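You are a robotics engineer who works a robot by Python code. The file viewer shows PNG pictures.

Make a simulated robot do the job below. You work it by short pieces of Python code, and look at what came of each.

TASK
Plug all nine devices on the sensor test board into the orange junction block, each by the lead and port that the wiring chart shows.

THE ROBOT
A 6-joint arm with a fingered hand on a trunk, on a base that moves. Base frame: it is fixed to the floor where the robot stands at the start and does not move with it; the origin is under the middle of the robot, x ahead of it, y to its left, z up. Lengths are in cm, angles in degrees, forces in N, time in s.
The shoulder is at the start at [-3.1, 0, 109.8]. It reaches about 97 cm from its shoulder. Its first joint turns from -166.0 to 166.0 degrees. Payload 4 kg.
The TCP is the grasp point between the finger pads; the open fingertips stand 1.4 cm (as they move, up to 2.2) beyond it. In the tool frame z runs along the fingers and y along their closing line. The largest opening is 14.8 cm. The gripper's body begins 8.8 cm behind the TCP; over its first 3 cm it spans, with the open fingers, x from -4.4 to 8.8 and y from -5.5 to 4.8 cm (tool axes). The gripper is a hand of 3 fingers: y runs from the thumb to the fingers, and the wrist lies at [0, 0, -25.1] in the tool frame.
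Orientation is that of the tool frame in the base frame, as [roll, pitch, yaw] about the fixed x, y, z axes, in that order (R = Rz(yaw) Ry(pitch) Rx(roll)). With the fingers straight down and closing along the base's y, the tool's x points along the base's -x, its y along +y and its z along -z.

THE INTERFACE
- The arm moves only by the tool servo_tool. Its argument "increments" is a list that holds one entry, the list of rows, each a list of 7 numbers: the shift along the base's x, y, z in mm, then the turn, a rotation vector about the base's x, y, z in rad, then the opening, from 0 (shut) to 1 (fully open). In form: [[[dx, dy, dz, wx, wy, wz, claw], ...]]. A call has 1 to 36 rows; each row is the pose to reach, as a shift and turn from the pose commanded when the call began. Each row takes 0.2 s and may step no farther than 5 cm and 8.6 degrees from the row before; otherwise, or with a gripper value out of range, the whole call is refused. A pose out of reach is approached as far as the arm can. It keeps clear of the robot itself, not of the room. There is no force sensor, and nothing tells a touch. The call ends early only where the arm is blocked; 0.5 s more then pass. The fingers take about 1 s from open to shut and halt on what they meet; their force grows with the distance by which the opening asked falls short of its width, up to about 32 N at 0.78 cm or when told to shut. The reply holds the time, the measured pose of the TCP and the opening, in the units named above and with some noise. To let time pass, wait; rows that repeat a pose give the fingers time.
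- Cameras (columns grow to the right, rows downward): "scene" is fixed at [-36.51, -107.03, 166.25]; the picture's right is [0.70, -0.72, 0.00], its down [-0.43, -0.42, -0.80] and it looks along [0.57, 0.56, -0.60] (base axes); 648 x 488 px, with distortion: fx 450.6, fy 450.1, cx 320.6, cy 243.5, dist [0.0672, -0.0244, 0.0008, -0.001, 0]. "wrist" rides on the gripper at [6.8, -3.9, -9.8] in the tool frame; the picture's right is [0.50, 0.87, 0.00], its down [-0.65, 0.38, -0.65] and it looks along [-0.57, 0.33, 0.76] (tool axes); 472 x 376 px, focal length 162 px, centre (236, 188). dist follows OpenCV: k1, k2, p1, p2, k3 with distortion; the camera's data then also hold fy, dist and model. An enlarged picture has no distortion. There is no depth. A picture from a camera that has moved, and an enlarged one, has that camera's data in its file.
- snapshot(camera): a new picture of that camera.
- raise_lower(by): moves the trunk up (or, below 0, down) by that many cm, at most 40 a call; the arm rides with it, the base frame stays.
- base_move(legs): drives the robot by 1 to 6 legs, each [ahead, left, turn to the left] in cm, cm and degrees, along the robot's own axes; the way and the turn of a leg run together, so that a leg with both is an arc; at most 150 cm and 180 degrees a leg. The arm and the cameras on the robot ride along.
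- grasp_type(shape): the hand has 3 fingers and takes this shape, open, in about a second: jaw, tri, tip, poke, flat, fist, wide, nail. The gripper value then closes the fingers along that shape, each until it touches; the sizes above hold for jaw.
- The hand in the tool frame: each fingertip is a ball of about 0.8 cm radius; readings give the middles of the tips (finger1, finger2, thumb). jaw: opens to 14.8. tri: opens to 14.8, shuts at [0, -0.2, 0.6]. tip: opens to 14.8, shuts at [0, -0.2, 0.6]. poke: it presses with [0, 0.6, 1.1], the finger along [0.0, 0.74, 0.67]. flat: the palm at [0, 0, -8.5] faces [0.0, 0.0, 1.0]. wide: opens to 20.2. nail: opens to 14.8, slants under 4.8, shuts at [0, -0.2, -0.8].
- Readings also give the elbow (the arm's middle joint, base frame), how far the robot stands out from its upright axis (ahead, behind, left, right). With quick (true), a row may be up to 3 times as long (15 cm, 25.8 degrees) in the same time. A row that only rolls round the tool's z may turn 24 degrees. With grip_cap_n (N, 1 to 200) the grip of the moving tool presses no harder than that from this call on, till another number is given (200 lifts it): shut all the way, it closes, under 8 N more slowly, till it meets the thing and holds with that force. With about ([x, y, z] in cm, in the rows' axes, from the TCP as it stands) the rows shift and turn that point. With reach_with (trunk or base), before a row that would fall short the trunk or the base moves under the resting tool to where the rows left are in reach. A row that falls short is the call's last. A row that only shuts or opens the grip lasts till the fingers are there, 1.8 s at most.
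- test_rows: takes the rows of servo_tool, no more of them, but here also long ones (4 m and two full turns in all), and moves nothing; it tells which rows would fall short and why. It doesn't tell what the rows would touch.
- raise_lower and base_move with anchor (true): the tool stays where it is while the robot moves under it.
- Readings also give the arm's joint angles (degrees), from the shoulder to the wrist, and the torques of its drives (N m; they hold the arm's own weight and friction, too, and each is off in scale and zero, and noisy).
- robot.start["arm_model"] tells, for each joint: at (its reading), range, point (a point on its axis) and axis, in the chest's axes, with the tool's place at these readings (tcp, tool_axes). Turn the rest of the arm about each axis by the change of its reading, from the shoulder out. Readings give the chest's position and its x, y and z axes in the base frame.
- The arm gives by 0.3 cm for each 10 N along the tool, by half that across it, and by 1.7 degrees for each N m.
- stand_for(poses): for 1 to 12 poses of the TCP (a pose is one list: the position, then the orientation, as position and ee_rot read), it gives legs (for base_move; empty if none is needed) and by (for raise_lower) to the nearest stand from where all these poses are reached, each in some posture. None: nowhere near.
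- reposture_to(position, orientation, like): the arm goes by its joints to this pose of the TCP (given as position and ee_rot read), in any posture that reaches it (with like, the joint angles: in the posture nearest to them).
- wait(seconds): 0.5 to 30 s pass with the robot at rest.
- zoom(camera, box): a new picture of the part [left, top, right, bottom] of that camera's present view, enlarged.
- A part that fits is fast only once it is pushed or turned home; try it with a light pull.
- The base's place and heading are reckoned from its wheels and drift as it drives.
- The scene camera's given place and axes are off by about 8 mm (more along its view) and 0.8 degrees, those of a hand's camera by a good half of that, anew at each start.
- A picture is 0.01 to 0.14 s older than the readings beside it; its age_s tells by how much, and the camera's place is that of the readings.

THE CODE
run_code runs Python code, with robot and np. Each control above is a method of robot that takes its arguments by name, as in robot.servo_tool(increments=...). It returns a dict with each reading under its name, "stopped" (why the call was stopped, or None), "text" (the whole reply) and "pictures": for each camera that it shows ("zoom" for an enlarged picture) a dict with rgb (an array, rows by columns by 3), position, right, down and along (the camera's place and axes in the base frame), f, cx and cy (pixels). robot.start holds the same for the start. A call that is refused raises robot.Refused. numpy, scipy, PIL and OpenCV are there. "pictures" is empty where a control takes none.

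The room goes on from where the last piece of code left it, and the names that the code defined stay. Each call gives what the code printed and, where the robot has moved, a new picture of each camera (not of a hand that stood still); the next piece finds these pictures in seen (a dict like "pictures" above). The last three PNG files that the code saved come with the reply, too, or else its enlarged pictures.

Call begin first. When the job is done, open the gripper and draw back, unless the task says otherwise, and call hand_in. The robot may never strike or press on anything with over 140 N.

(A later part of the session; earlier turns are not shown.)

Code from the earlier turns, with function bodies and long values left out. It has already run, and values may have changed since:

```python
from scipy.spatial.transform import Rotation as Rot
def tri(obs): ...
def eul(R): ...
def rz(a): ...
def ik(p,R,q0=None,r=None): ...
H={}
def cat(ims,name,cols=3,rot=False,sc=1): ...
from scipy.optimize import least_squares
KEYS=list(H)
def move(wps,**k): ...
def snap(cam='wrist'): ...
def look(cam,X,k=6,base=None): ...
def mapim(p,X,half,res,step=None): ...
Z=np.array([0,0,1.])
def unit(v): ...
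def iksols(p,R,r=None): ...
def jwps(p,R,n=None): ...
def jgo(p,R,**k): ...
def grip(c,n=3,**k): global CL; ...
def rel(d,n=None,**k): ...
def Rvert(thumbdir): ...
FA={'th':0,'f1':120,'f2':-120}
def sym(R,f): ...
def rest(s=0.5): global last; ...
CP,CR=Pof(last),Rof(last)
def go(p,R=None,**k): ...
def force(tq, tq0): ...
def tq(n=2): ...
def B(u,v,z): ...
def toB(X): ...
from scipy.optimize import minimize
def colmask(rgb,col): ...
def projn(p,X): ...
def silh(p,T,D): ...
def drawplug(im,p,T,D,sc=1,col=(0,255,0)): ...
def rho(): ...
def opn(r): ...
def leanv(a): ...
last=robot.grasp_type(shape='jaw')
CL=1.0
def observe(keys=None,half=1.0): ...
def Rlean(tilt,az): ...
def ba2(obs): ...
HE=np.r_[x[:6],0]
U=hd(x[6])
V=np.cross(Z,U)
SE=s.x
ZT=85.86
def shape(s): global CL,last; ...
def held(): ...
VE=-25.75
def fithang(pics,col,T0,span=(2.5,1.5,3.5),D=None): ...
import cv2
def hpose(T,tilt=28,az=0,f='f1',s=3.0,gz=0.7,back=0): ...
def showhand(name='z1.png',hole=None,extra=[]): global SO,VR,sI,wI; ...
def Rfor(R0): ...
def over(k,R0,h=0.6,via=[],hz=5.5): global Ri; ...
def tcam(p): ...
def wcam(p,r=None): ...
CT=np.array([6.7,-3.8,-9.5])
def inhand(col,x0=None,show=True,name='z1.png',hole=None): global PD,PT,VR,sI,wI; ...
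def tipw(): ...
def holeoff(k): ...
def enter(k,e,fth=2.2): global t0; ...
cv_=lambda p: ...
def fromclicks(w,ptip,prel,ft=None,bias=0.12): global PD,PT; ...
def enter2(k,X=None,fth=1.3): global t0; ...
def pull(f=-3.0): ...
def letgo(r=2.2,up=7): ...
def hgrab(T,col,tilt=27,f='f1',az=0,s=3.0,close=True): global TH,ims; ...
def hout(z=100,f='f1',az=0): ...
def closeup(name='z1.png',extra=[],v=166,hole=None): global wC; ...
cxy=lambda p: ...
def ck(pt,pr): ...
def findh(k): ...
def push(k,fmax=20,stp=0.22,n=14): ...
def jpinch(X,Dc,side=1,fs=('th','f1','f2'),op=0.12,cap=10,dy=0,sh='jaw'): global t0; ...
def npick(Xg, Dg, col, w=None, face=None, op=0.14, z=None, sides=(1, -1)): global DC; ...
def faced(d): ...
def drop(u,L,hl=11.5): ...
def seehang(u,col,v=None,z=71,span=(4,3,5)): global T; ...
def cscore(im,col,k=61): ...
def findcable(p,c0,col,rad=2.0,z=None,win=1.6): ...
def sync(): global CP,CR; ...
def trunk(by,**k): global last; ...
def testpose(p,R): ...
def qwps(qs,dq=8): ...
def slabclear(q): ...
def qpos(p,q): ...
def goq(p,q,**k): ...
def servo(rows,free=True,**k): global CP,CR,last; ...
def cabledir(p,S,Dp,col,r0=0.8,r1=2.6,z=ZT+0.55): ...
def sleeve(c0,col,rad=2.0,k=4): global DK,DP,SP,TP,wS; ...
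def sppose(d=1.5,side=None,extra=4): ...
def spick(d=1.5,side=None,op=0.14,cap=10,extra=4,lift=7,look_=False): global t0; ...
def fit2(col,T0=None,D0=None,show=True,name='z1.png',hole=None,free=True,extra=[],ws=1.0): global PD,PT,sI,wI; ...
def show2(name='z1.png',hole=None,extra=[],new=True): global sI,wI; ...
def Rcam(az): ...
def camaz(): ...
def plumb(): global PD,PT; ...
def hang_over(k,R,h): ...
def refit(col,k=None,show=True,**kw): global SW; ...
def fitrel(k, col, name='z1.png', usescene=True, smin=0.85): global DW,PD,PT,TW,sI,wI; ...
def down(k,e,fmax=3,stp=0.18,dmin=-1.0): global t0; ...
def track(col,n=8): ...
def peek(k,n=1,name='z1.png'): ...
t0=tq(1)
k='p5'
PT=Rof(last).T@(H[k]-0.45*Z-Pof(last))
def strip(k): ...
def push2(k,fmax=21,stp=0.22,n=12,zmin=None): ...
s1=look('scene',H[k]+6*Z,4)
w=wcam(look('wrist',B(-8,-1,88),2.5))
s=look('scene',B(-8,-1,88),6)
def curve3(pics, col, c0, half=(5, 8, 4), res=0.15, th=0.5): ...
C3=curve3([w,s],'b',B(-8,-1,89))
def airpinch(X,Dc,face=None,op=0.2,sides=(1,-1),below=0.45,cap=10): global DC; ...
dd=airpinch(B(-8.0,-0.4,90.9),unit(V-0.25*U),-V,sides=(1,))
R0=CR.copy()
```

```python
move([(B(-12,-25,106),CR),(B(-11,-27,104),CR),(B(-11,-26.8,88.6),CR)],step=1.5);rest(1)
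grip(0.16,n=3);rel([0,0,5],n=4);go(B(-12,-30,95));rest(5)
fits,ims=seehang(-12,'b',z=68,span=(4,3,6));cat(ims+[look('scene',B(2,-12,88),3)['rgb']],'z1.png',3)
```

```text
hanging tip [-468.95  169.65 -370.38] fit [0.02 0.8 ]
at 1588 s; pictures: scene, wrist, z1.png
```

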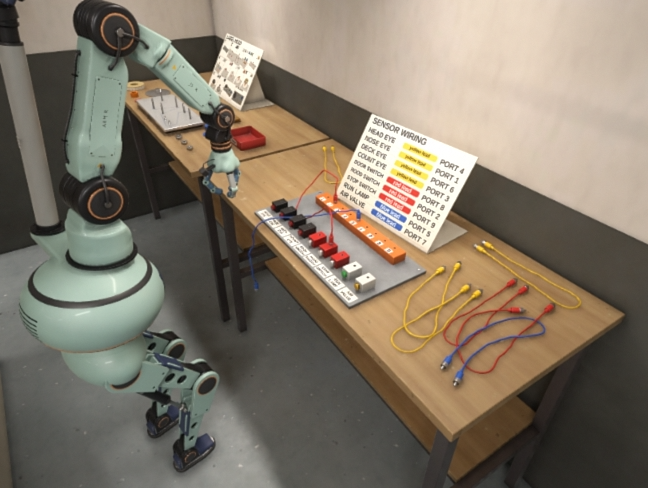

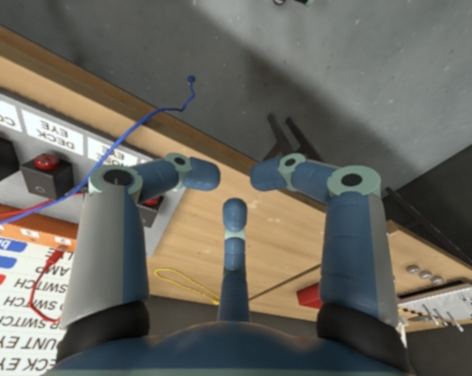

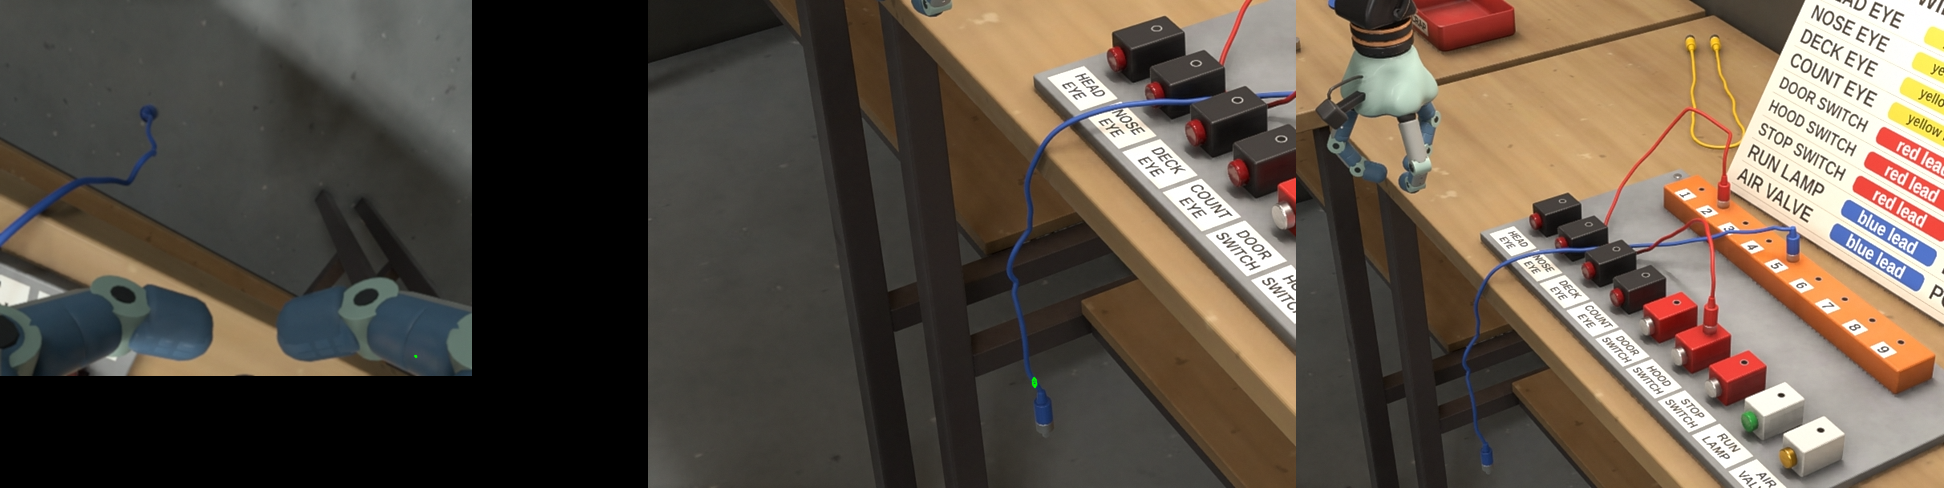

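```python
w=look('wrist',B(-12,VE-2.5,71),2.2);s=look('scene',B(-12,VE-2.5,72),4.5)
X,res=tri([(w,148,114),(s,1044-648,411)]);print(toB(X),res)
T,fits,ims=fithang([look('wrist',X,5),look('scene',X,6)],'b',X-2.8*Z,span=(1,1,1))
def testpose(p,R):
    r=robot.test_rows(increments=[[list(map(float,list((np.array(p)-CP)*10)+list(Rot.from_matrix(R@CR.T).as_rotvec())+[CL]))]]);return r['text'].split('\n')[0]
def clearpose(p,R):
    r=robot.stand_for(poses=[list(map(float,list(p)+list(eul(R))))]);return r['text'].replace('\n',' ')
for tilt,az in ((15,0),(20,0),(27,0),(20,-45),(27,-45),(27,-60)):
    for back in (0,5):
        P,R=hpose(T,tilt,az,back=back);print(tilt,az,back,iksols(P,R),clearpose(P,R))
```

```text
[ -2.11 -27.59  61.93] [0.09, 0.09]
hanging tip [ -2.21 -27.68  59.31] fit [0.68 0.81]
15 0 0 None legs: [] by: 0.0
15 0 5 None legs: [] by: 0.0
20 0 0 None legs: [] by: 0.0
20 0 5 None legs: [] by: 0.0
27 0 0 None legs: [] by: 0.0
27 0 5 None legs: [] by: 0.0
20 -45 0 [   3.73   57.64    0.    124.68 -144.83   27.69   80.62] legs: [] by: 0.0
20 -45 5 [   2.27   58.98    0.    132.01 -151.19   34.97   89.74] legs: [] by: 0.0
27 -45 0 [  -0.16   60.      0.    125.73 -139.91   36.76   80.97] legs: [] by: 0.0
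27 -45 5 [  -2.31   61.83    0.    132.63 -144.53   43.43   89.76] legs: [] by: 0.0
27 -60 0 [  -2.09   59.52    0.    121.44 -121.25   31.23   78.48] legs: [] by: 0.0
27 -60 5 [  -4.35   60.62    0.    128.65 -129.4    35.89   90.96] legs: [] by: 0.0
at 1588 s; pictures: scene, wrist, 2596_zoom.png, 2598_zoom.png, 2600_zoom.png
```

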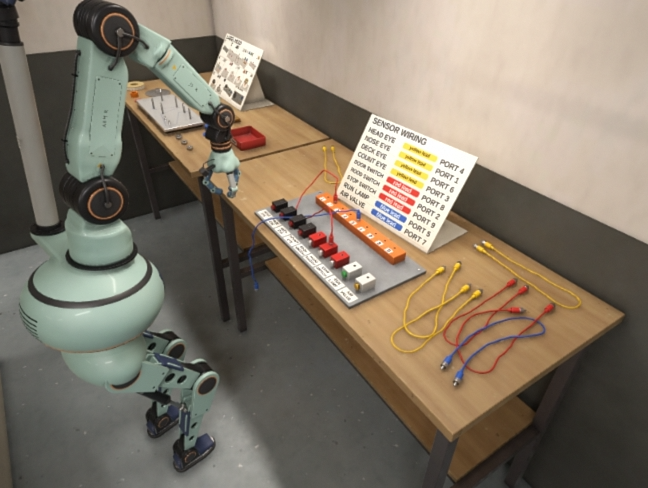

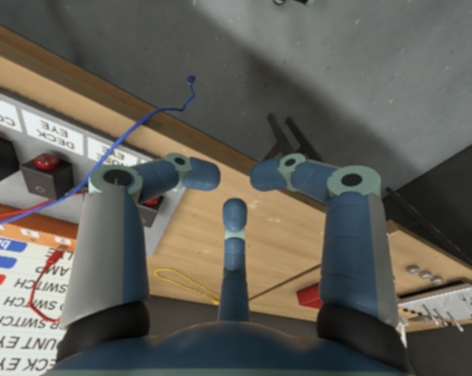

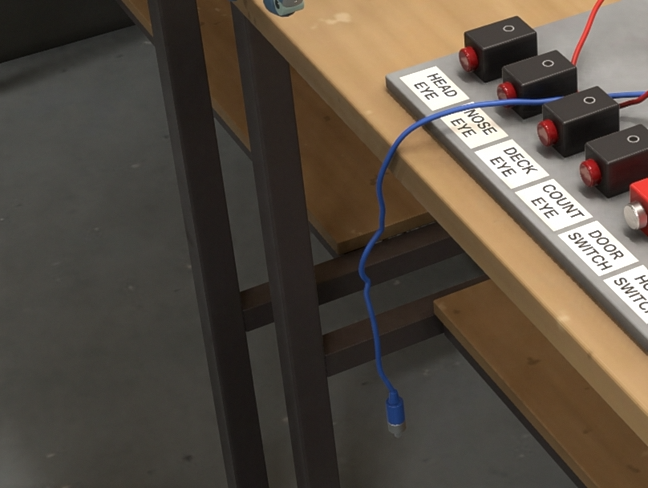

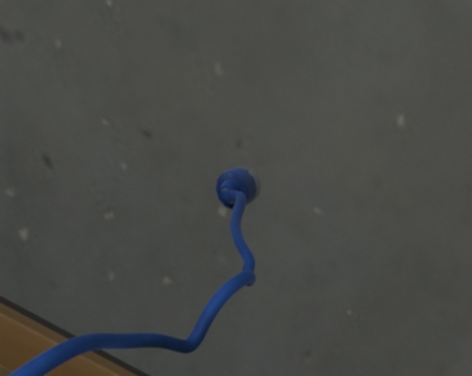

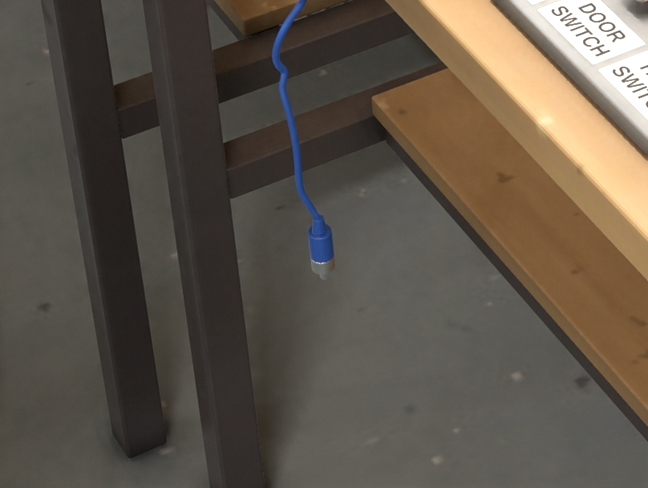

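```python
def hpose(T,tilt=28,az=0,f='f1',s=3.0,gz=0.7,back=0):
    R=sym(Rlean(tilt,az),f);return T+s*Z+back*leanv(az)-R@np.array([0,0,gz]),R
def hgrab(T,col,tilt=27,f='f1',az=0,s=2.7,close=True):
    global TH,ims
    P,R=hpose(T,tilt,az,f,s,back=5.5)
    jgo(P,R,claw=opn(3.0),grip_cap_n=7,step=2)
    go(*hpose(T,tilt,az,f,s,back=2.8),step=1.0);rest(3)
    T1,fits,ims=fithang([wcam(look('wrist',T+2.5*Z,3.5)),look('scene',T+2.5*Z,6)],col,T,span=(1.25,1.25,0.5))
    if min(fits)>0.65 and np.linalg.norm(T1-T)<2: T=T1
    go(*hpose(T,tilt,az,f,s),step=0.5);rest(3)
    T1,fits,ims=fithang([wcam(look('wrist',T+2.5*Z,4)),look('scene',T+2.5*Z,6)],col,T,span=(1,1,0.5))
    if fits[0]>0.65 and 1.5>np.linalg.norm(T1-T)>0.15: T=T1;go(*hpose(T,tilt,az,f,s),step=0.3);rest(2)
    TH=T
    if fits[0]<0.65 or not close: return False
    return chuck()
def chuck():
    for r in (2.4,1.9): grip(opn(r),n=2)
    grip(0,n=3,grip_cap_n=7);grip(0,n=3,grip_cap_n=12);print('chuck',rho(),last['grip_width']);return held()
for back in (0,5.5): print(np.round(slabclear(iksols(*hpose(T,25,-35,back=back))),1),iksols(*hpose(T,25,-35,back=back)))
shape('jaw');grip(opn(3.0),n=2)
Rm=sym(Rvert(leanv(-35)),'f1');jgo(B(-9,-34,95),Rm);print(toB(CP+CR@CT))
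P1=B(-7,-33,74);R1=hpose(T,16,-45)[1];wps=jwps(P1,R1);print(iksols(P1,R1),[np.round(slabclear(ik(p,R,iksols(p,R))[0])[0],1) for p,R in wps])
move(wps,step=2);ok=hgrab(T,'b',25,az=-35,close=False);cat(ims,'z1.png')
```

```text
[  9.1 -27.9] [   2.96   59.63    0.    127.72 -151.73   37.94   79.29]
[ 13.4 -31.5] [  -4.49   61.09    0.    132.85 -149.59   43.01   86.1 ]
[ -5.81 -41.   104.52]
[  -3.49   37.38    0.    139.93 -133.17   20.12   75.24] [np.float64(10.2), np.float64(8.6), np.float64(7.8), np.float64(7.7), np.float64(8.0), np.float64(8.6), np.float64(8.9)]
hanging tip [ -2.05 -27.89  59.66] fit [0.87 0.76]
hanging tip [ -2.13 -26.9   59.05] fit [0.96 0.  ]
at 1609 s; pictures: scene, wrist, z1.png
```

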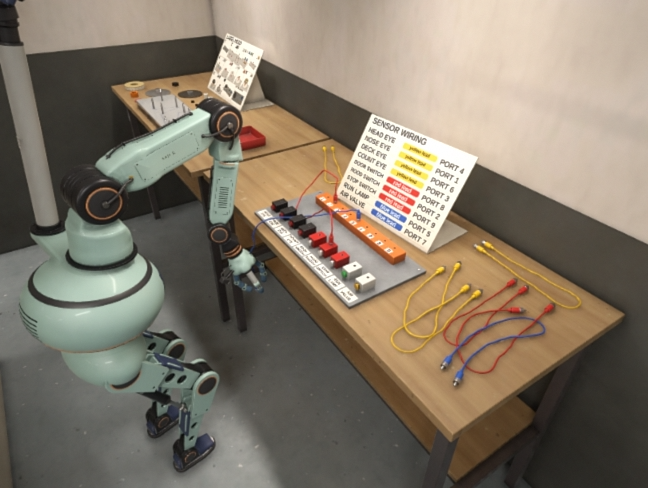

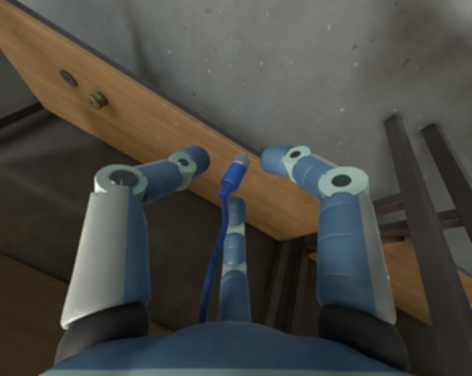

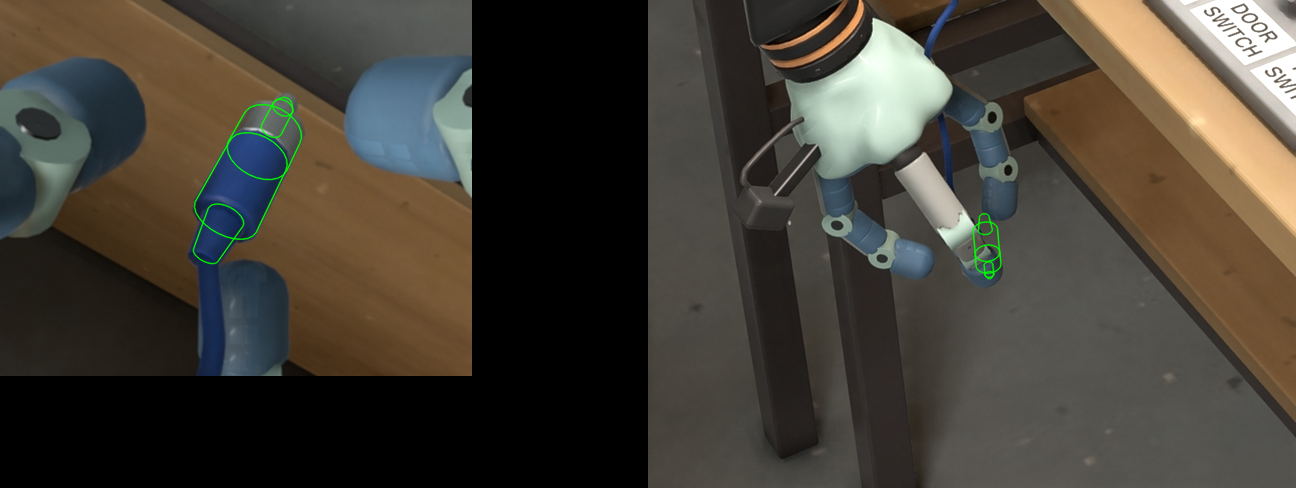

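```python
def fitz(col,T0):
    p=wcam(look('wrist',T0+2.5*Z,4));L=colmask(p['rgb'],col)-0.5
    f=lambda x:-(silh(p,np.r_[x,T0[2]],-Z)*L).sum()/255
    g=[T0[:2]+[a,b] for a in np.arange(-1.2,1.3,.3) for b in np.arange(-1.2,1.3,.3)];x=min(g,key=f)
    x=minimize(f,x,method='Nelder-Mead',options=dict(initial_simplex=np.r_[[x],x+np.eye(2)*0.15],xatol=0.005,fatol=0.1)).x;T=np.r_[x,T0[2]];m=silh(p,T,-Z);fit=(m*(L+.5)).sum()/m.sum()
    print('fitz',toB(T),'%.2f'%fit);return T,fit,drawplug(p['rgb'].copy(),p,T,-Z)
T1,fit,im=fitz('b',B(-2.1,-27.7,59.5))
go(*hpose(T1,25,-35,s=2.7),step=0.3);rest(3);T1,fit,im=fitz('b',T1)
s=look('scene',T1+2.5*Z,6);cat([im,drawplug(s['rgb'].copy(),s,T1,-Z)],'z1.png')
```

```text
fitz [ -2.05 -27.17  59.5 ] 0.92
fitz [ -1.79 -27.13  59.5 ] 0.94
at 1613 s; pictures: scene, wrist, z1.png
```

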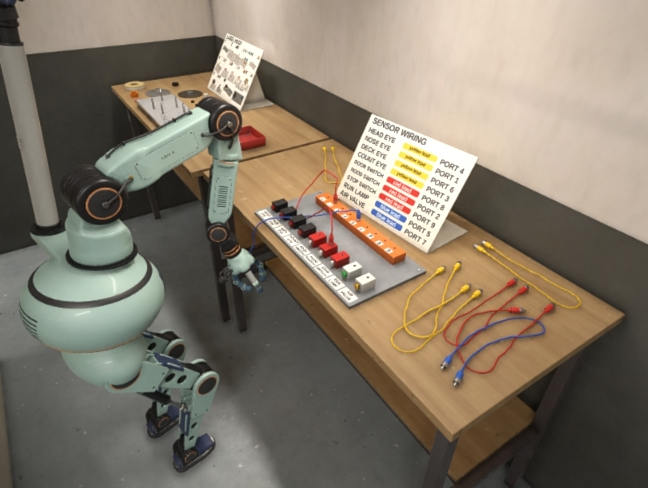

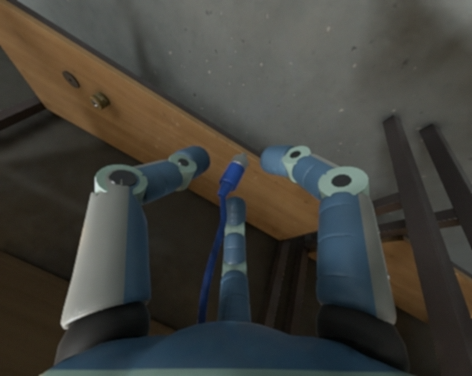

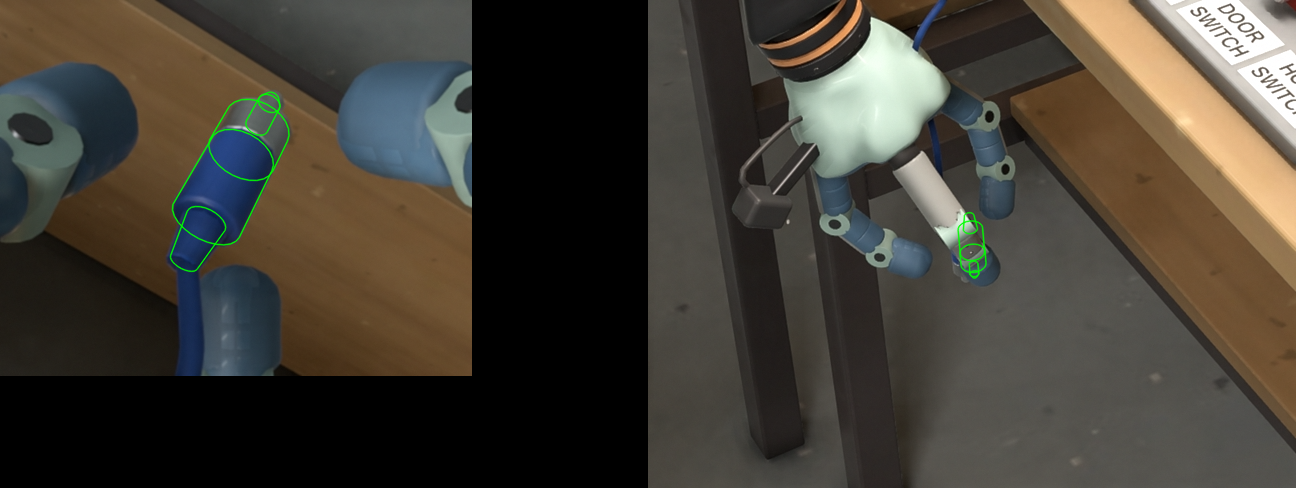

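```python
ok=chuck()
if ok:
    go(CP+3*Z-1.5*V,step=1);jgo(P1,R1,step=2);jgo(B(-7,-34,97),Rm,step=2);rest();print(rho())
    x=inhand('b',show=False);closeup()
```

```text
chuck [1.22 1.33 1.2 ] 1.18
[1.22 1.33 1.29]
inhand tip [ 1.77 -0.77  2.45] dir [ 0.63 -0.25  0.74] tilt 42.6 s 2.58 score -1.211
at 1625 s; pictures: scene, wrist, z1.png
```

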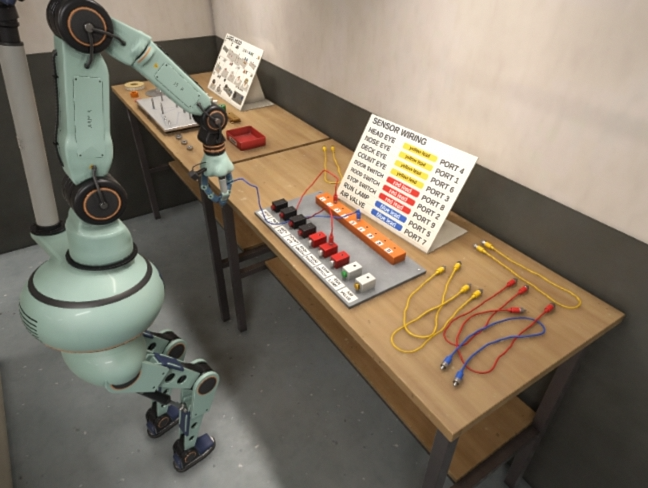

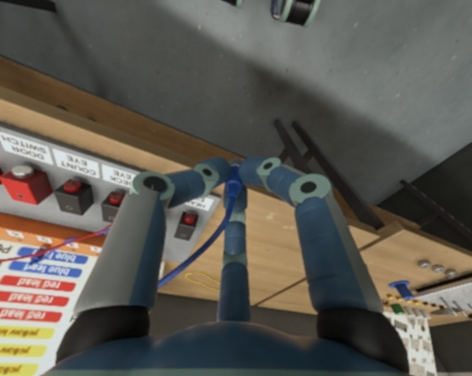

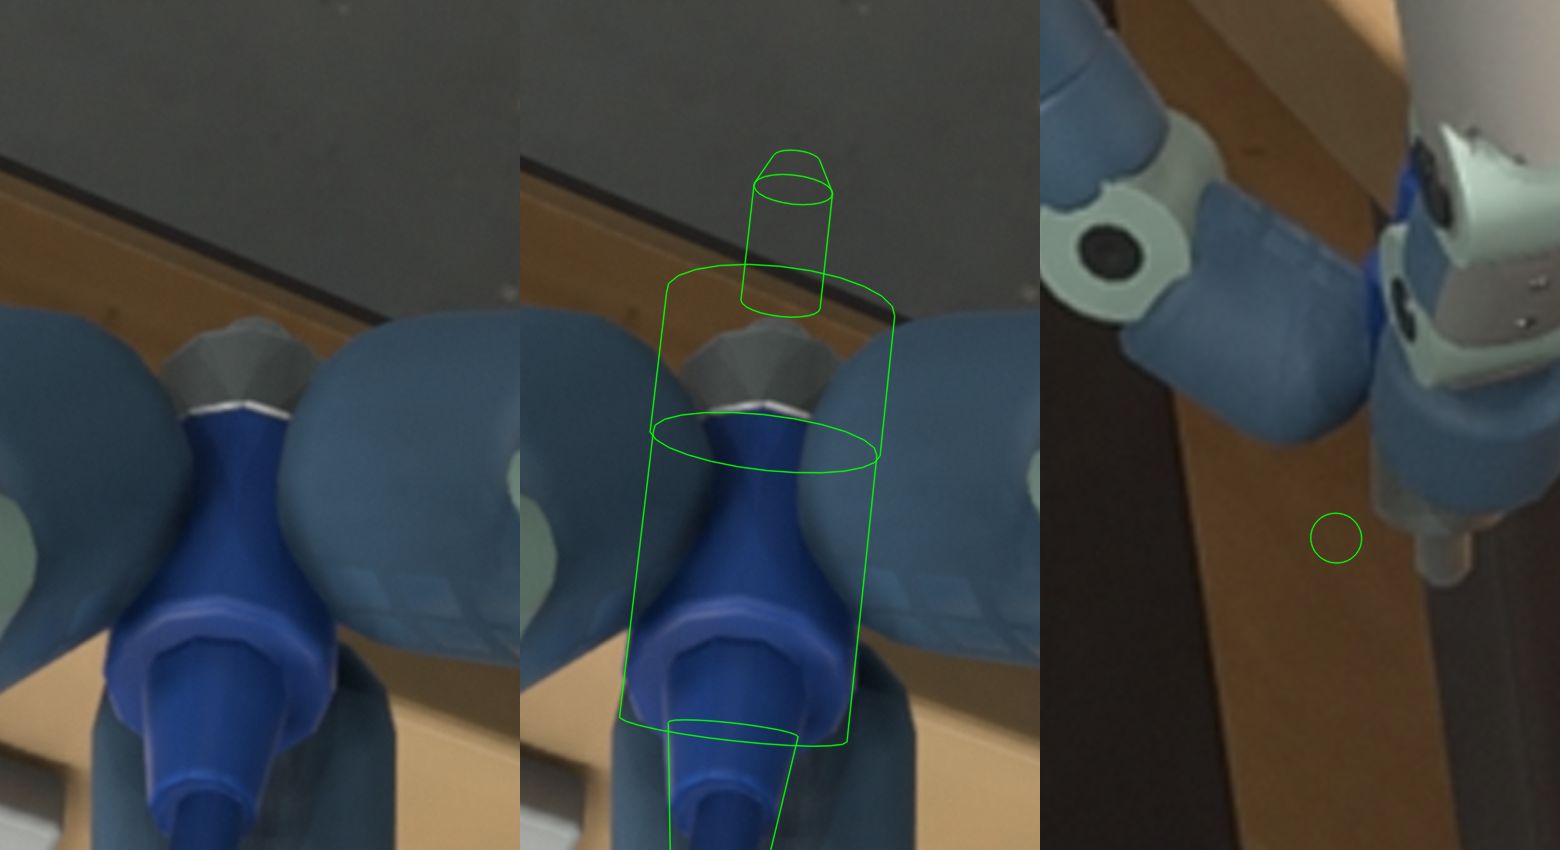

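```python
ck((251,351),(203,815))
Rv=sym(Rvert(-V),'f1')
move([(B(-6,-28,108),Rv),(B(2,-14,119),Rv),(B(20,-9,121),Rv),(B(36,-10,116),Rv)],step=2);rest();s1=look('scene',B(18,-10,97),2.8)
over('d8',Rv,0.9,via=[B(36,-12,104)]);closeup(hole=H['d8']);cat([s1['rgb'],look('scene',B(18,-10,93),3)['rgb']],'z2.png')
```

```text
in hand [0.11 0.03 3.37] [0.09 0.01 1.  ] tilt 5.4 s 2.84 [1.31 1.28 1.25]
BAD err 2.74 min [   8.   -5.    0.   12.    2.   43. -156.] max [ 51.  50.   0. 132.   7. 112. -87.] end [  51.   50.    0.   19.    7.  103. -156.]
Traceback (most recent call last):
  File "code181", line 3, in <module>
    move([(B(-6,-28,108),Rv),(B(2,-14,119),Rv),(B(20,-9,121),Rv),(B(36,-10,116),Rv)],step=2);rest();s1=look('scene',B(18,-10,97),2.8)
    ~~~~^^^^^^^^^^^^^^^^^^^^^^^^^^^^^^^^^^^^^^^^^^^^^^^^^^^^^^^^^^^^^^^^^^^^^^^^^^^^^^^^^^^^
  File "code10", line 21, in move
    assert checkpath(wps,False),'path check failed'
           ~~~~~~~~~^^^^^^^^^^^
AssertionError: path check failed
at 1625 s; pictures: none, as the robot has not moved
```

```python
move([(B(-6,-28,108),Rv),(B(2,-14,119),Rv),(B(18,-11,118),Rv),(B(33,-13,109),Rv)],step=2);rest();s1=look('scene',B(18,-10,97),2.8)
over('d8',Rv,0.9,via=[B(35,-13,102)]);closeup(hole=H['d8']);cat([s1['rgb'],look('scene',B(18,-10,93),3)['rgb']],'z2.png')
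```

```text
over d8 tip off [-0.03  0.18  0.75] [1.13 1.33 1.29] [51.9, 42.7, 0.0, 69.3, 13.7, 60.5, -165.1]
at 1639 s; pictures: scene, wrist, z1.png, z2.png
```

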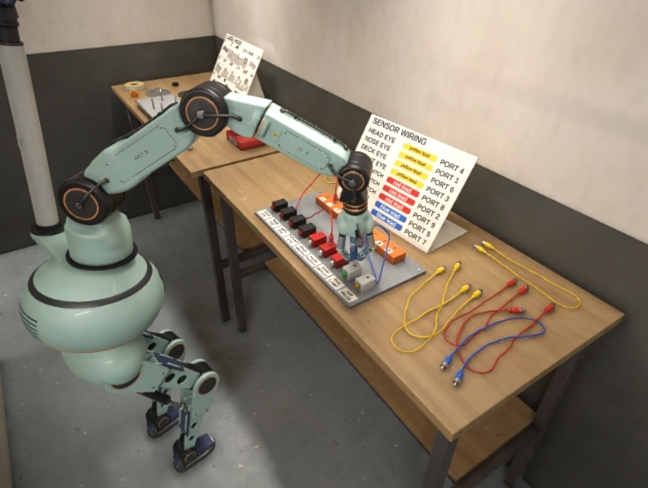

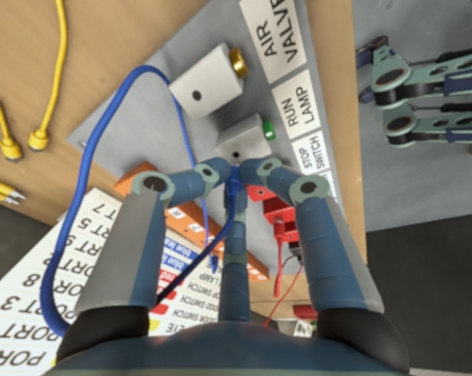

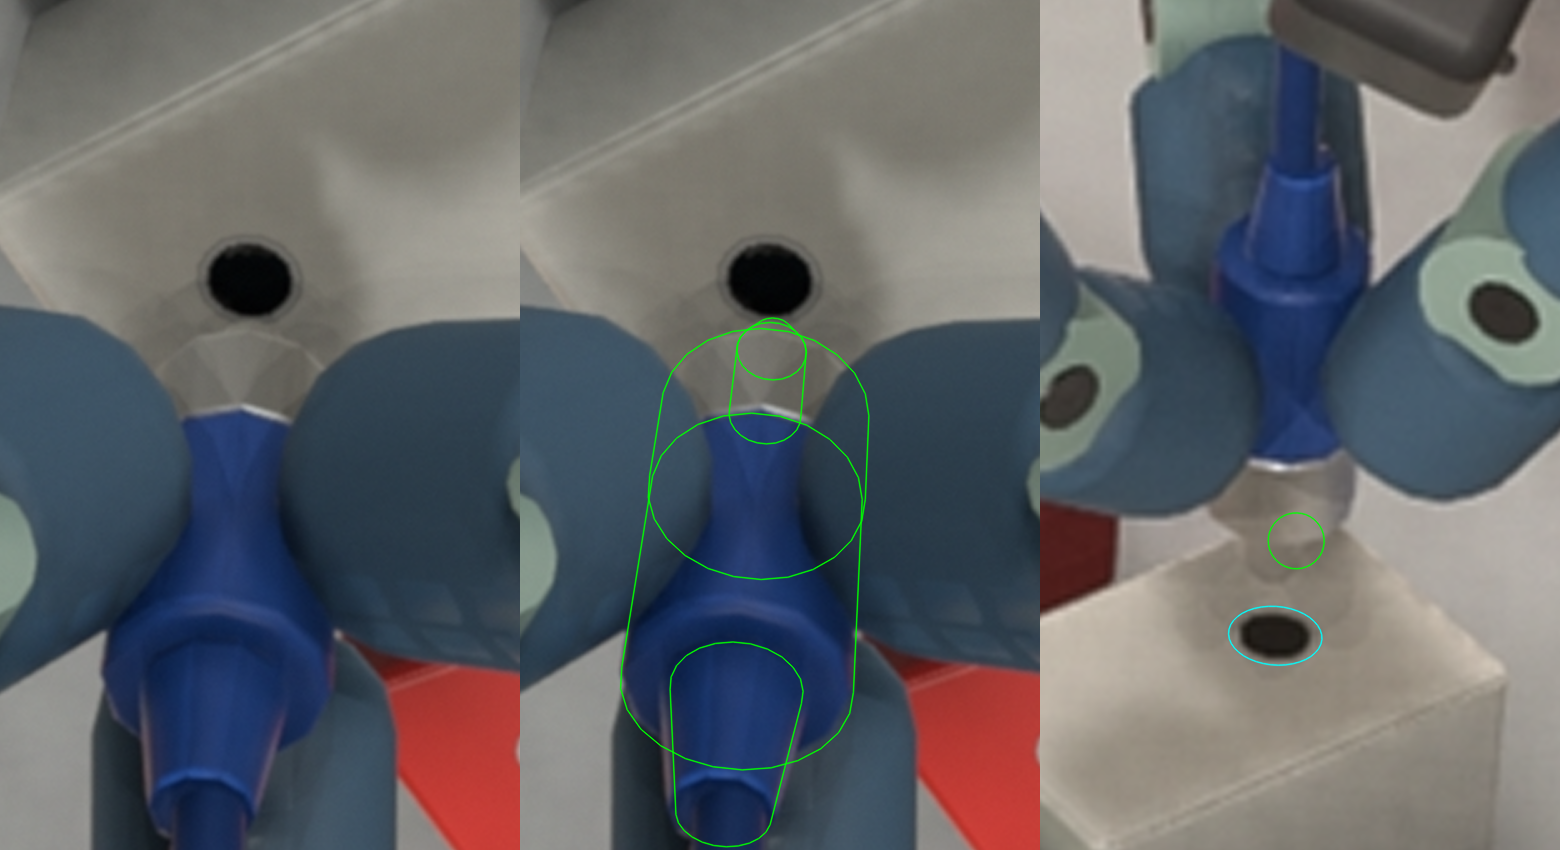

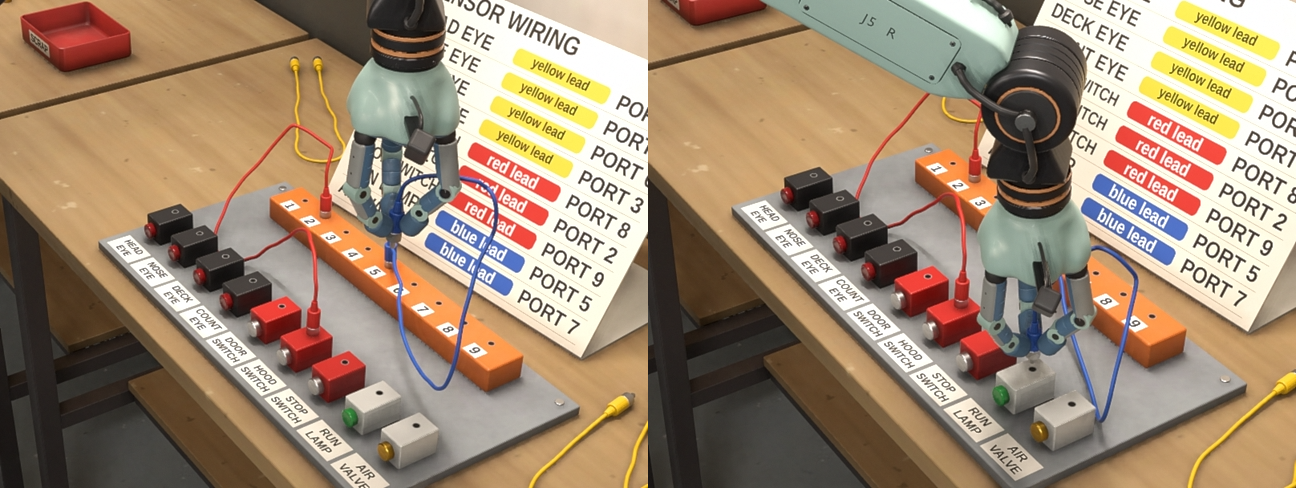

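```python
k='d8';PT=PT+0.1*unit(PT-CT);F=enter2(k,findh(k))
ims,z,F=push2(k,fmax=20,zmin=1.7,n=13);cat(ims,'z1.png',7);print(PT)
```

```text
hole seen at [-0.05  0.3 ] s 1.06
enter -0.39:0.29/-0.1,0.3 -0.23:0.42/-0.1,0.1 -0.07:0.17/-0.1,0.4 0.09:0.02/-0.4,0.7 0.25:-0.01/1.8,1.7 [1.19 1.19 1.29]
push2 3.23/2.7 3.09/5.8 3.11/7.3 3.06/9.2 2.96/11.9 2.39/9.4 2.35/13.5 2.54/17.5 2.30/18.1 2.18/21.2 [-4.49  0.84 21.22] [1.08 1.13 1.16]
[0.06 0.06 3.46]
at 1657 s; pictures: scene, wrist, z1.png
```

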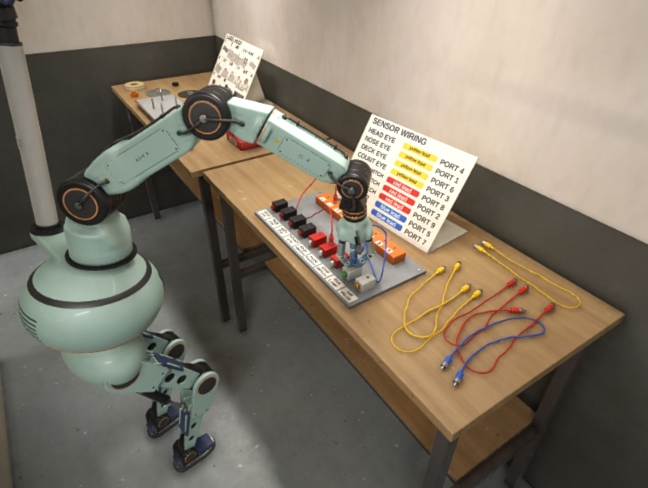

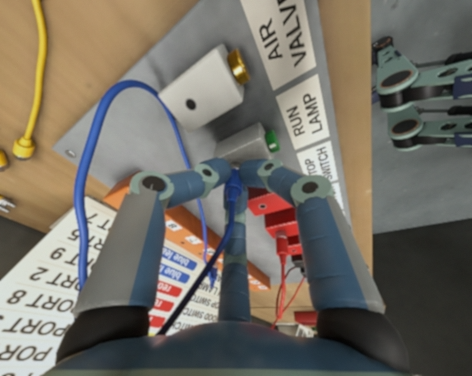

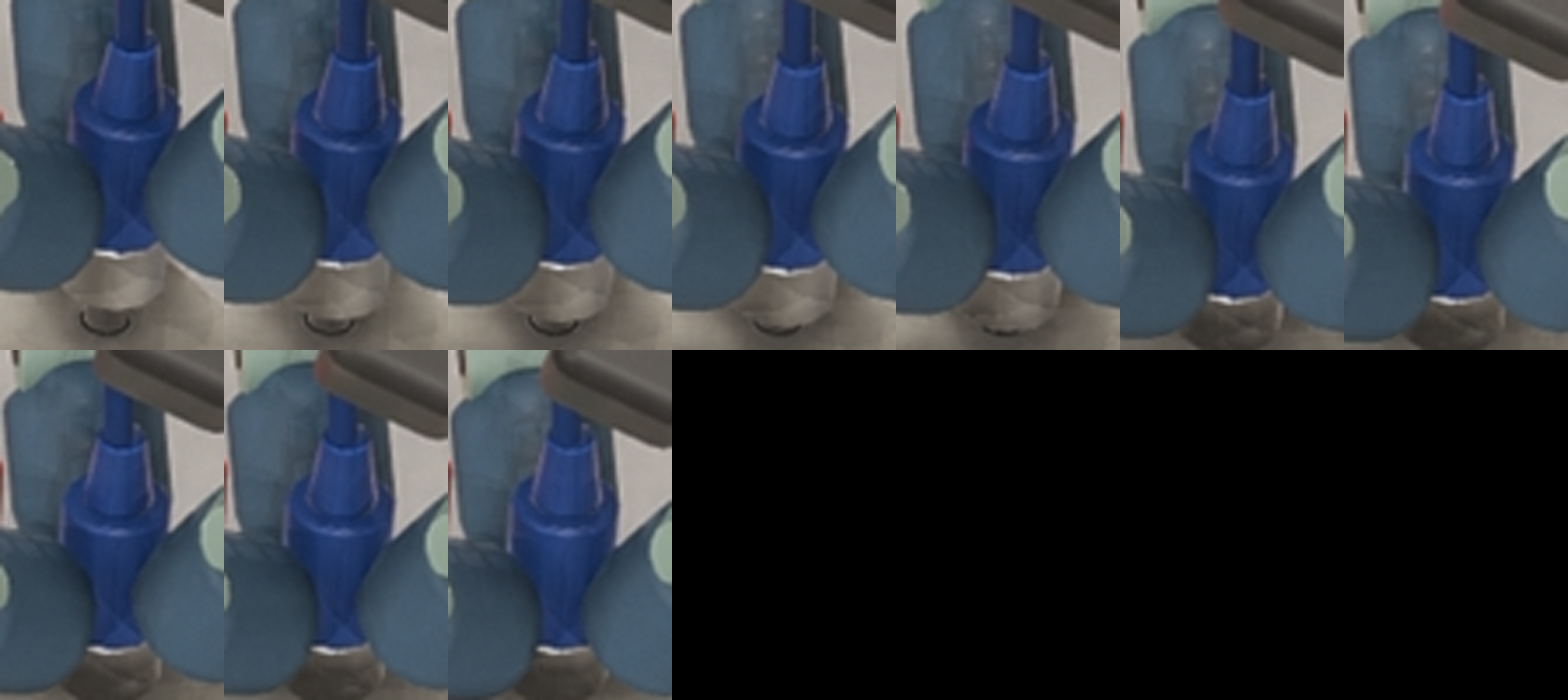

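```python
ok=pull();letgo(2.6,8);print(force(tq(2),t0));go(CP+8*Z-3*V,step=2)
H0={k:v.copy() for k,v in H.items()};U0,V0=U.copy(),V.copy();GR=np.eye(3);GT=np.zeros(3)
FULL={'p2','d6','p5','d8'}
def fixcam(p,cam):
    p=dict(p);e=HE if cam=='wrist' else SE
    Rc=np.array([p['right'],p['down'],p['along']]).T
    p['raw']=(np.array(p['position']),Rc)
    p['position']=p['position']+Rc@e[3:6];R2=Rc@Rot.from_rotvec(e[:3]).as_matrix()
    if cam=='scene': p['position']=GR@p['position']+GT;R2=GR@R2
    p['right'],p['down'],p['along']=R2.T;p['cam']=cam
    return p
def register(views,half=1.2,apply=True):
    global GR,GT,U,V
    obs=[]
    for u,v,az in views:
        R=Rcam(az+np.degrees(np.arctan2(V[1],V[0])));jgo(B(u,v,107),R,claw=0.9);o=observe([k for k in KEYS if k not in FULL],half);obs+=o
        print(' view',[(a['k'],(toB(a['X'])-toB(H[a['k']]))[:2].round(2).tolist()) for a in o])
    A=np.array([H0[o['k']] for o in obs]);X=np.array([o['X'] for o in obs]);c=A.mean(0)
    def res(x): return ((A-c)@rz(x[2]).T+c+np.r_[x[:2],0]-X)[:,:2].ravel()
    r=least_squares(res,[0,0,0],loss='soft_l1',f_scale=0.1);x=r.x;print('shift',x,'rms %.2f'%np.sqrt(np.mean(r.fun**2)),len(obs))
    if apply:
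        GR=rz(x[2]);GT=c+np.r_[x[:2],0]-GR@c;U,V=GR@U0,GR@V0
        for k in H: H[k]=GR@H0[k]+GT
register([(12,-13,150),(2,-12,130)],apply=False)
cat([look('scene',B(16,-8,92),2.8)['rgb']],'z1.png',sc=1.4)
```

```text
pull 92.22/13.5 92.28/6.5 92.23/3.9 92.25/2.0 92.28/-0.3 92.41/-2.5 92.51/-5.0 FAST
[-0.31 -0.05  0.59]
 view [('d1', [0.05, 0.05]), ('p1', [0.11, 0.13]), ('d2', [0.05, 0.03]), ('d3', [0.07, 0.04]), ('p3', [0.12, 0.09]), ('d4', [0.1, 0.02]), ('p4', [0.13, 0.07]), ('d5', [0.12, 0.01]), ('d7', [0.17, -0.02])]
 view [('d1', [-0.19, -0.04]), ('p1', [-0.18, -0.0]), ('d2', [-0.18, -0.04]), ('d3', [-0.16, -0.04]), ('p3', [-0.16, 0.0]), ('d4', [-0.14, -0.01]), ('d5', [-0.12, -0.01])]
shift [ 0.02 -0.01 -0.08] rms 0.10 16
at 1674 s; pictures: scene, wrist, z1.png
```

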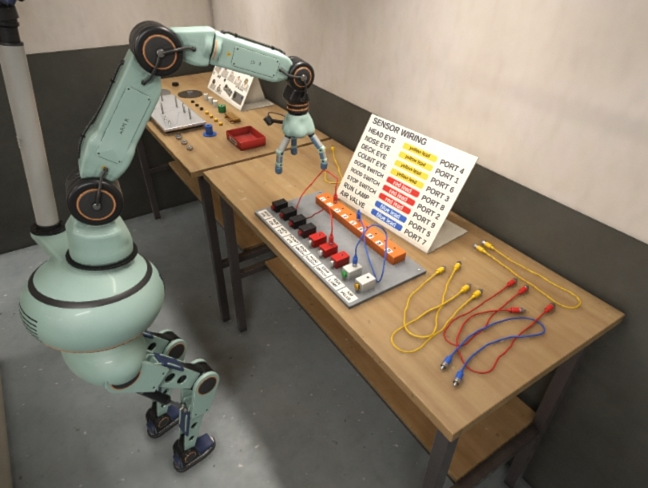

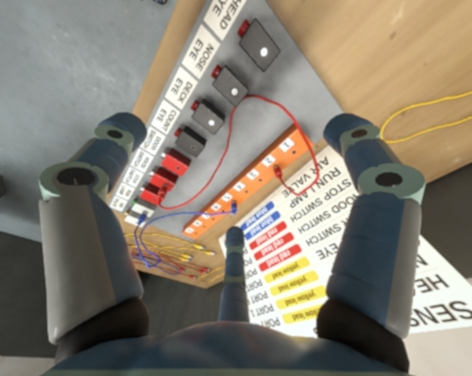

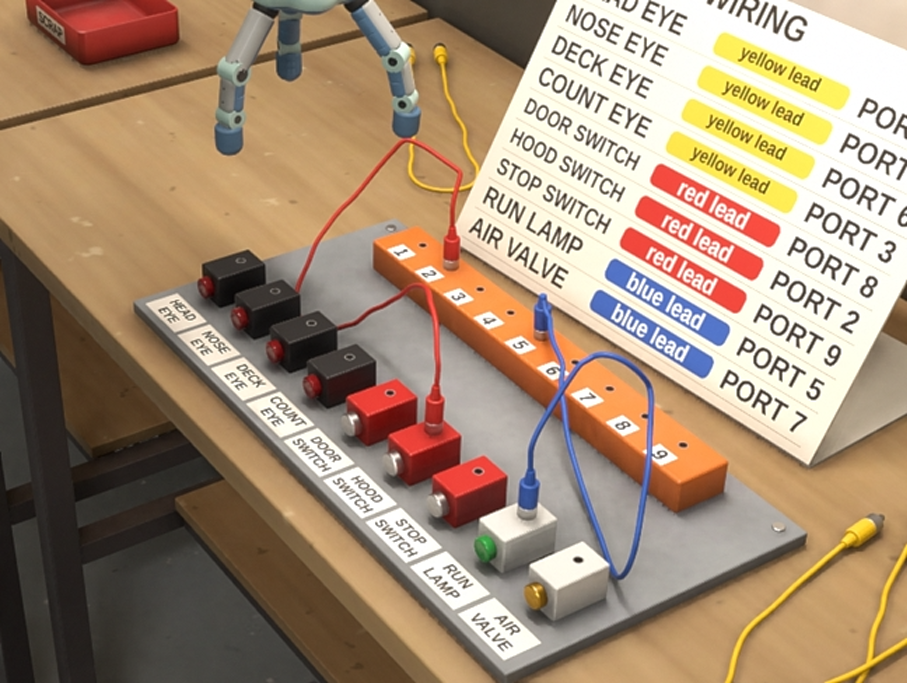

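```python
def drive(u,v,head=None):
    # go to this place in board coordinates, heading in degrees (base frame)
    global last
    x,y,h=last['robot x, y, heading'];d=rz(-h)@(B(u,v,0)-[x,y,0]);legs=[[float(d[0]),float(d[1]),0.]]
    if head is not None and abs(head-h)>1: legs.append([0.,0.,float(head-h)])
    last=robot.base_move(legs=legs);sync();print('base',last['stopped'],last['robot x, y, heading'],toB(np.r_[last['robot x, y, heading'][:2],0]),last['stands out'])
print(toB(np.r_[last['robot x, y, heading'][:2],0]))
go(B(-2,-22,112));drive(-5.5,-55.8)
register([(12,-13,150),(2,-12,130),(6,-12,-150)],half=1.8)
for x_ in (74,76,78): print(iksols(np.array([x_,-4,ZT+0.3]),Rvert(-V)))
```

```text
[ -4.5  -63.51   0.  ]
base None [7.82, -0.76, 0.1] [ -5.23 -55.62   0.  ] [45.5, 29.3, 36.4, 26.0]
 view [('d1', [-0.04, 0.01]), ('d2', [-0.02, 0.02]), ('d3', [-0.0, 0.02]), ('p3', [-0.01, 0.06]), ('d4', [-0.0, 0.02]), ('p4', [0.01, 0.06]), ('d5', [0.02, 0.02]), ('d7', [0.02, 0.02])]
 view [('d1', [-0.01, -0.04]), ('p1', [0.01, -0.04]), ('d2', [-0.01, -0.06]), ('d3', [-0.01, -0.06]), ('p3', [0.01, -0.06]), ('d4', [0.01, -0.06]), ('d5', [0.01, -0.06])]
 view [('d1', [0.01, -0.04]), ('p1', [0.0, 0.0]), ('d2', [0.03, -0.03]), ('d3', [0.02, -0.02]), ('p3', [0.02, 0.02]), ('d4', [0.04, -0.01]), ('p4', [0.02, 0.02]), ('d5', [0.04, 0.01])]
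shift [-0.01 -0.    0.05] rms 0.03 23
[ 2.9  58.33  0.   44.72  0.48 68.01  9.86]
[ 2.82 65.28  0.   30.31  0.45 75.49 10.01]
None
at 1684 s; pictures: scene, wrist, 2803_zoom.png, 2804_zoom.png, 2805_zoom.png
```

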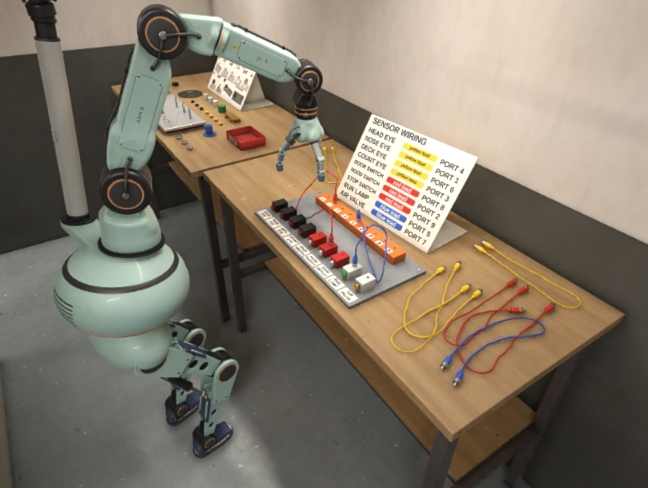

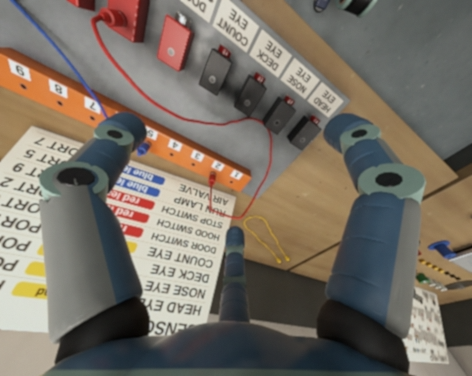

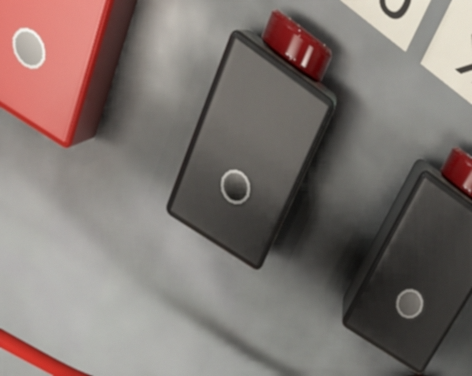

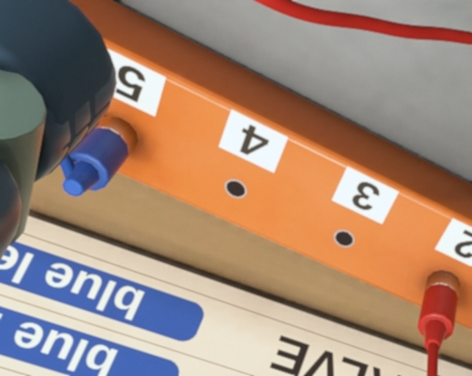

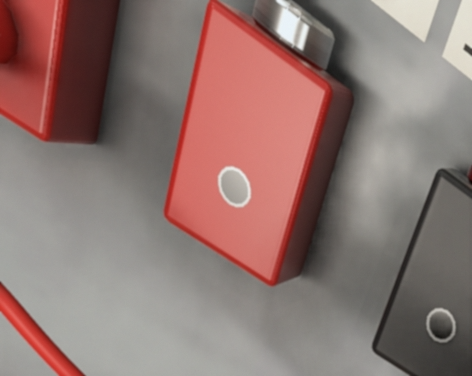

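```python
jgo(B(-15,2,102),Rcam(150),claw=0.9);rest()
w=wcam(look('wrist',[74.5,-4.5,ZT],3));c=findcable(w,[74.3,-4.5],'y',win=1.3);print(c)
cat([mapim(w,[76,-5,ZT+0.2],7,0.025,1)],'z1.png')
X=npick([74.3,-4.5],[0,1],'y',w,face=unit(np.array([0.4,0.9,0])))
go(B(-20,0,93),step=1.5);rest();print(rho())
cat([look('scene',B(-24,8,88),3.5)['rgb']],'z2.png')
```

```text
(array([74.63, -4.69, 86.06]), array([0.39, 0.92, 0.  ]), 0.13337623713141158)
cable [74.67 -4.7  86.06] [0.38 0.92 0.  ] sd 0.15 turn -1 (np.float64(26.777720951442873), 1, 'th')
npinch th z 85.97 F 4.4 [1.   1.   0.91] 0.07
[1.   0.82 0.64]
at 1704 s; pictures: scene, wrist, z1.png, z2.png
```

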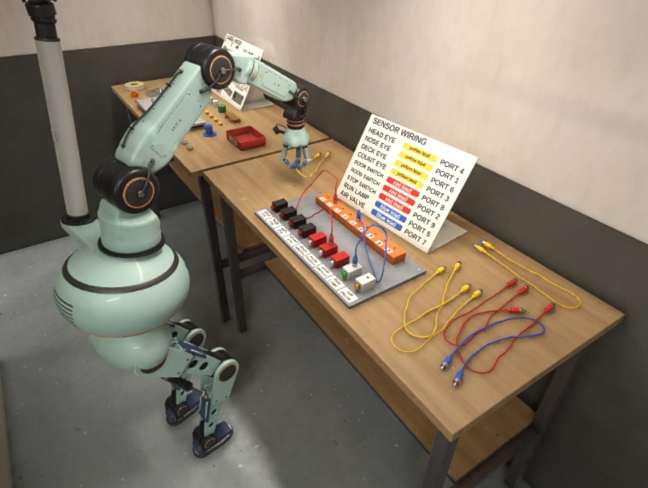

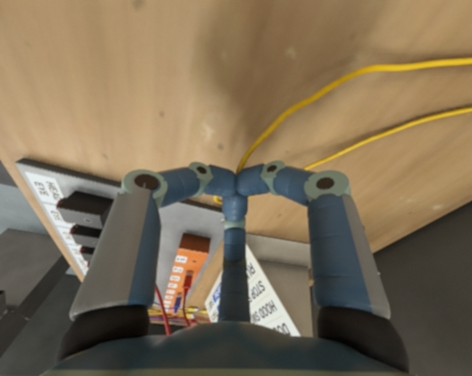

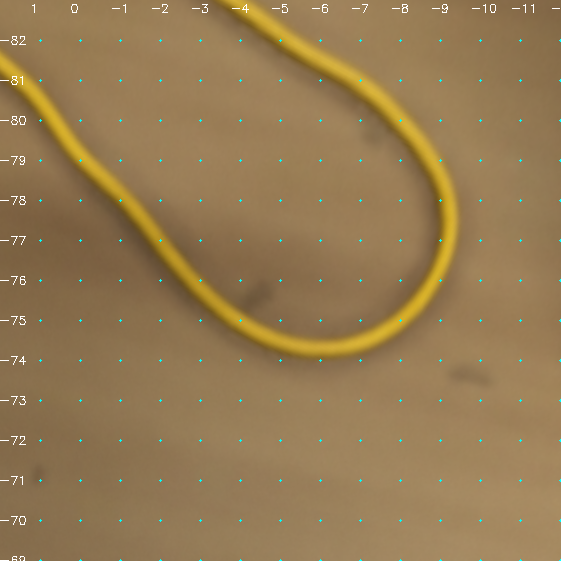

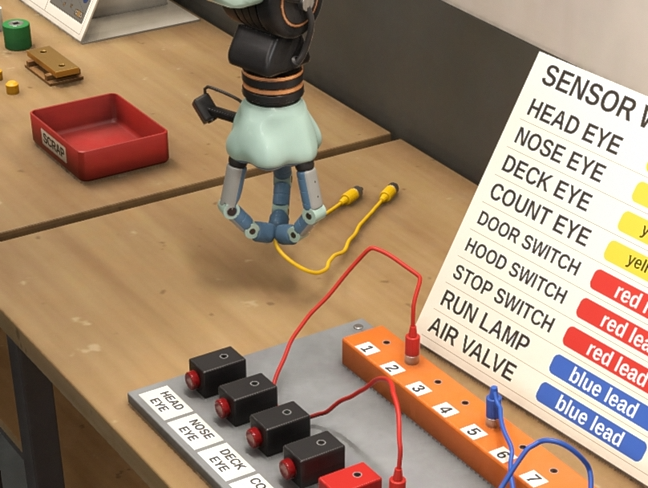

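```python
move([(B(-24,-12,99),CR),(B(-25,-22,103),CR)],step=1.5);s1=look('scene',B(-24,-6,90),3.5)
go(B(-25,-20,87.3),step=1.2);grip(0.18,n=3);rel([0,0,6],n=4)
shape('jaw');jgo(B(-24,-8,103),Rcam(160),claw=1.0);rest()
w=wcam(snap());cat([s1['rgb'],mapim(w,B(-25,-6,ZT+0.4),19,0.05)],'z1.png')
```

```text
at 1722 s; pictures: scene, wrist, z1.png
```

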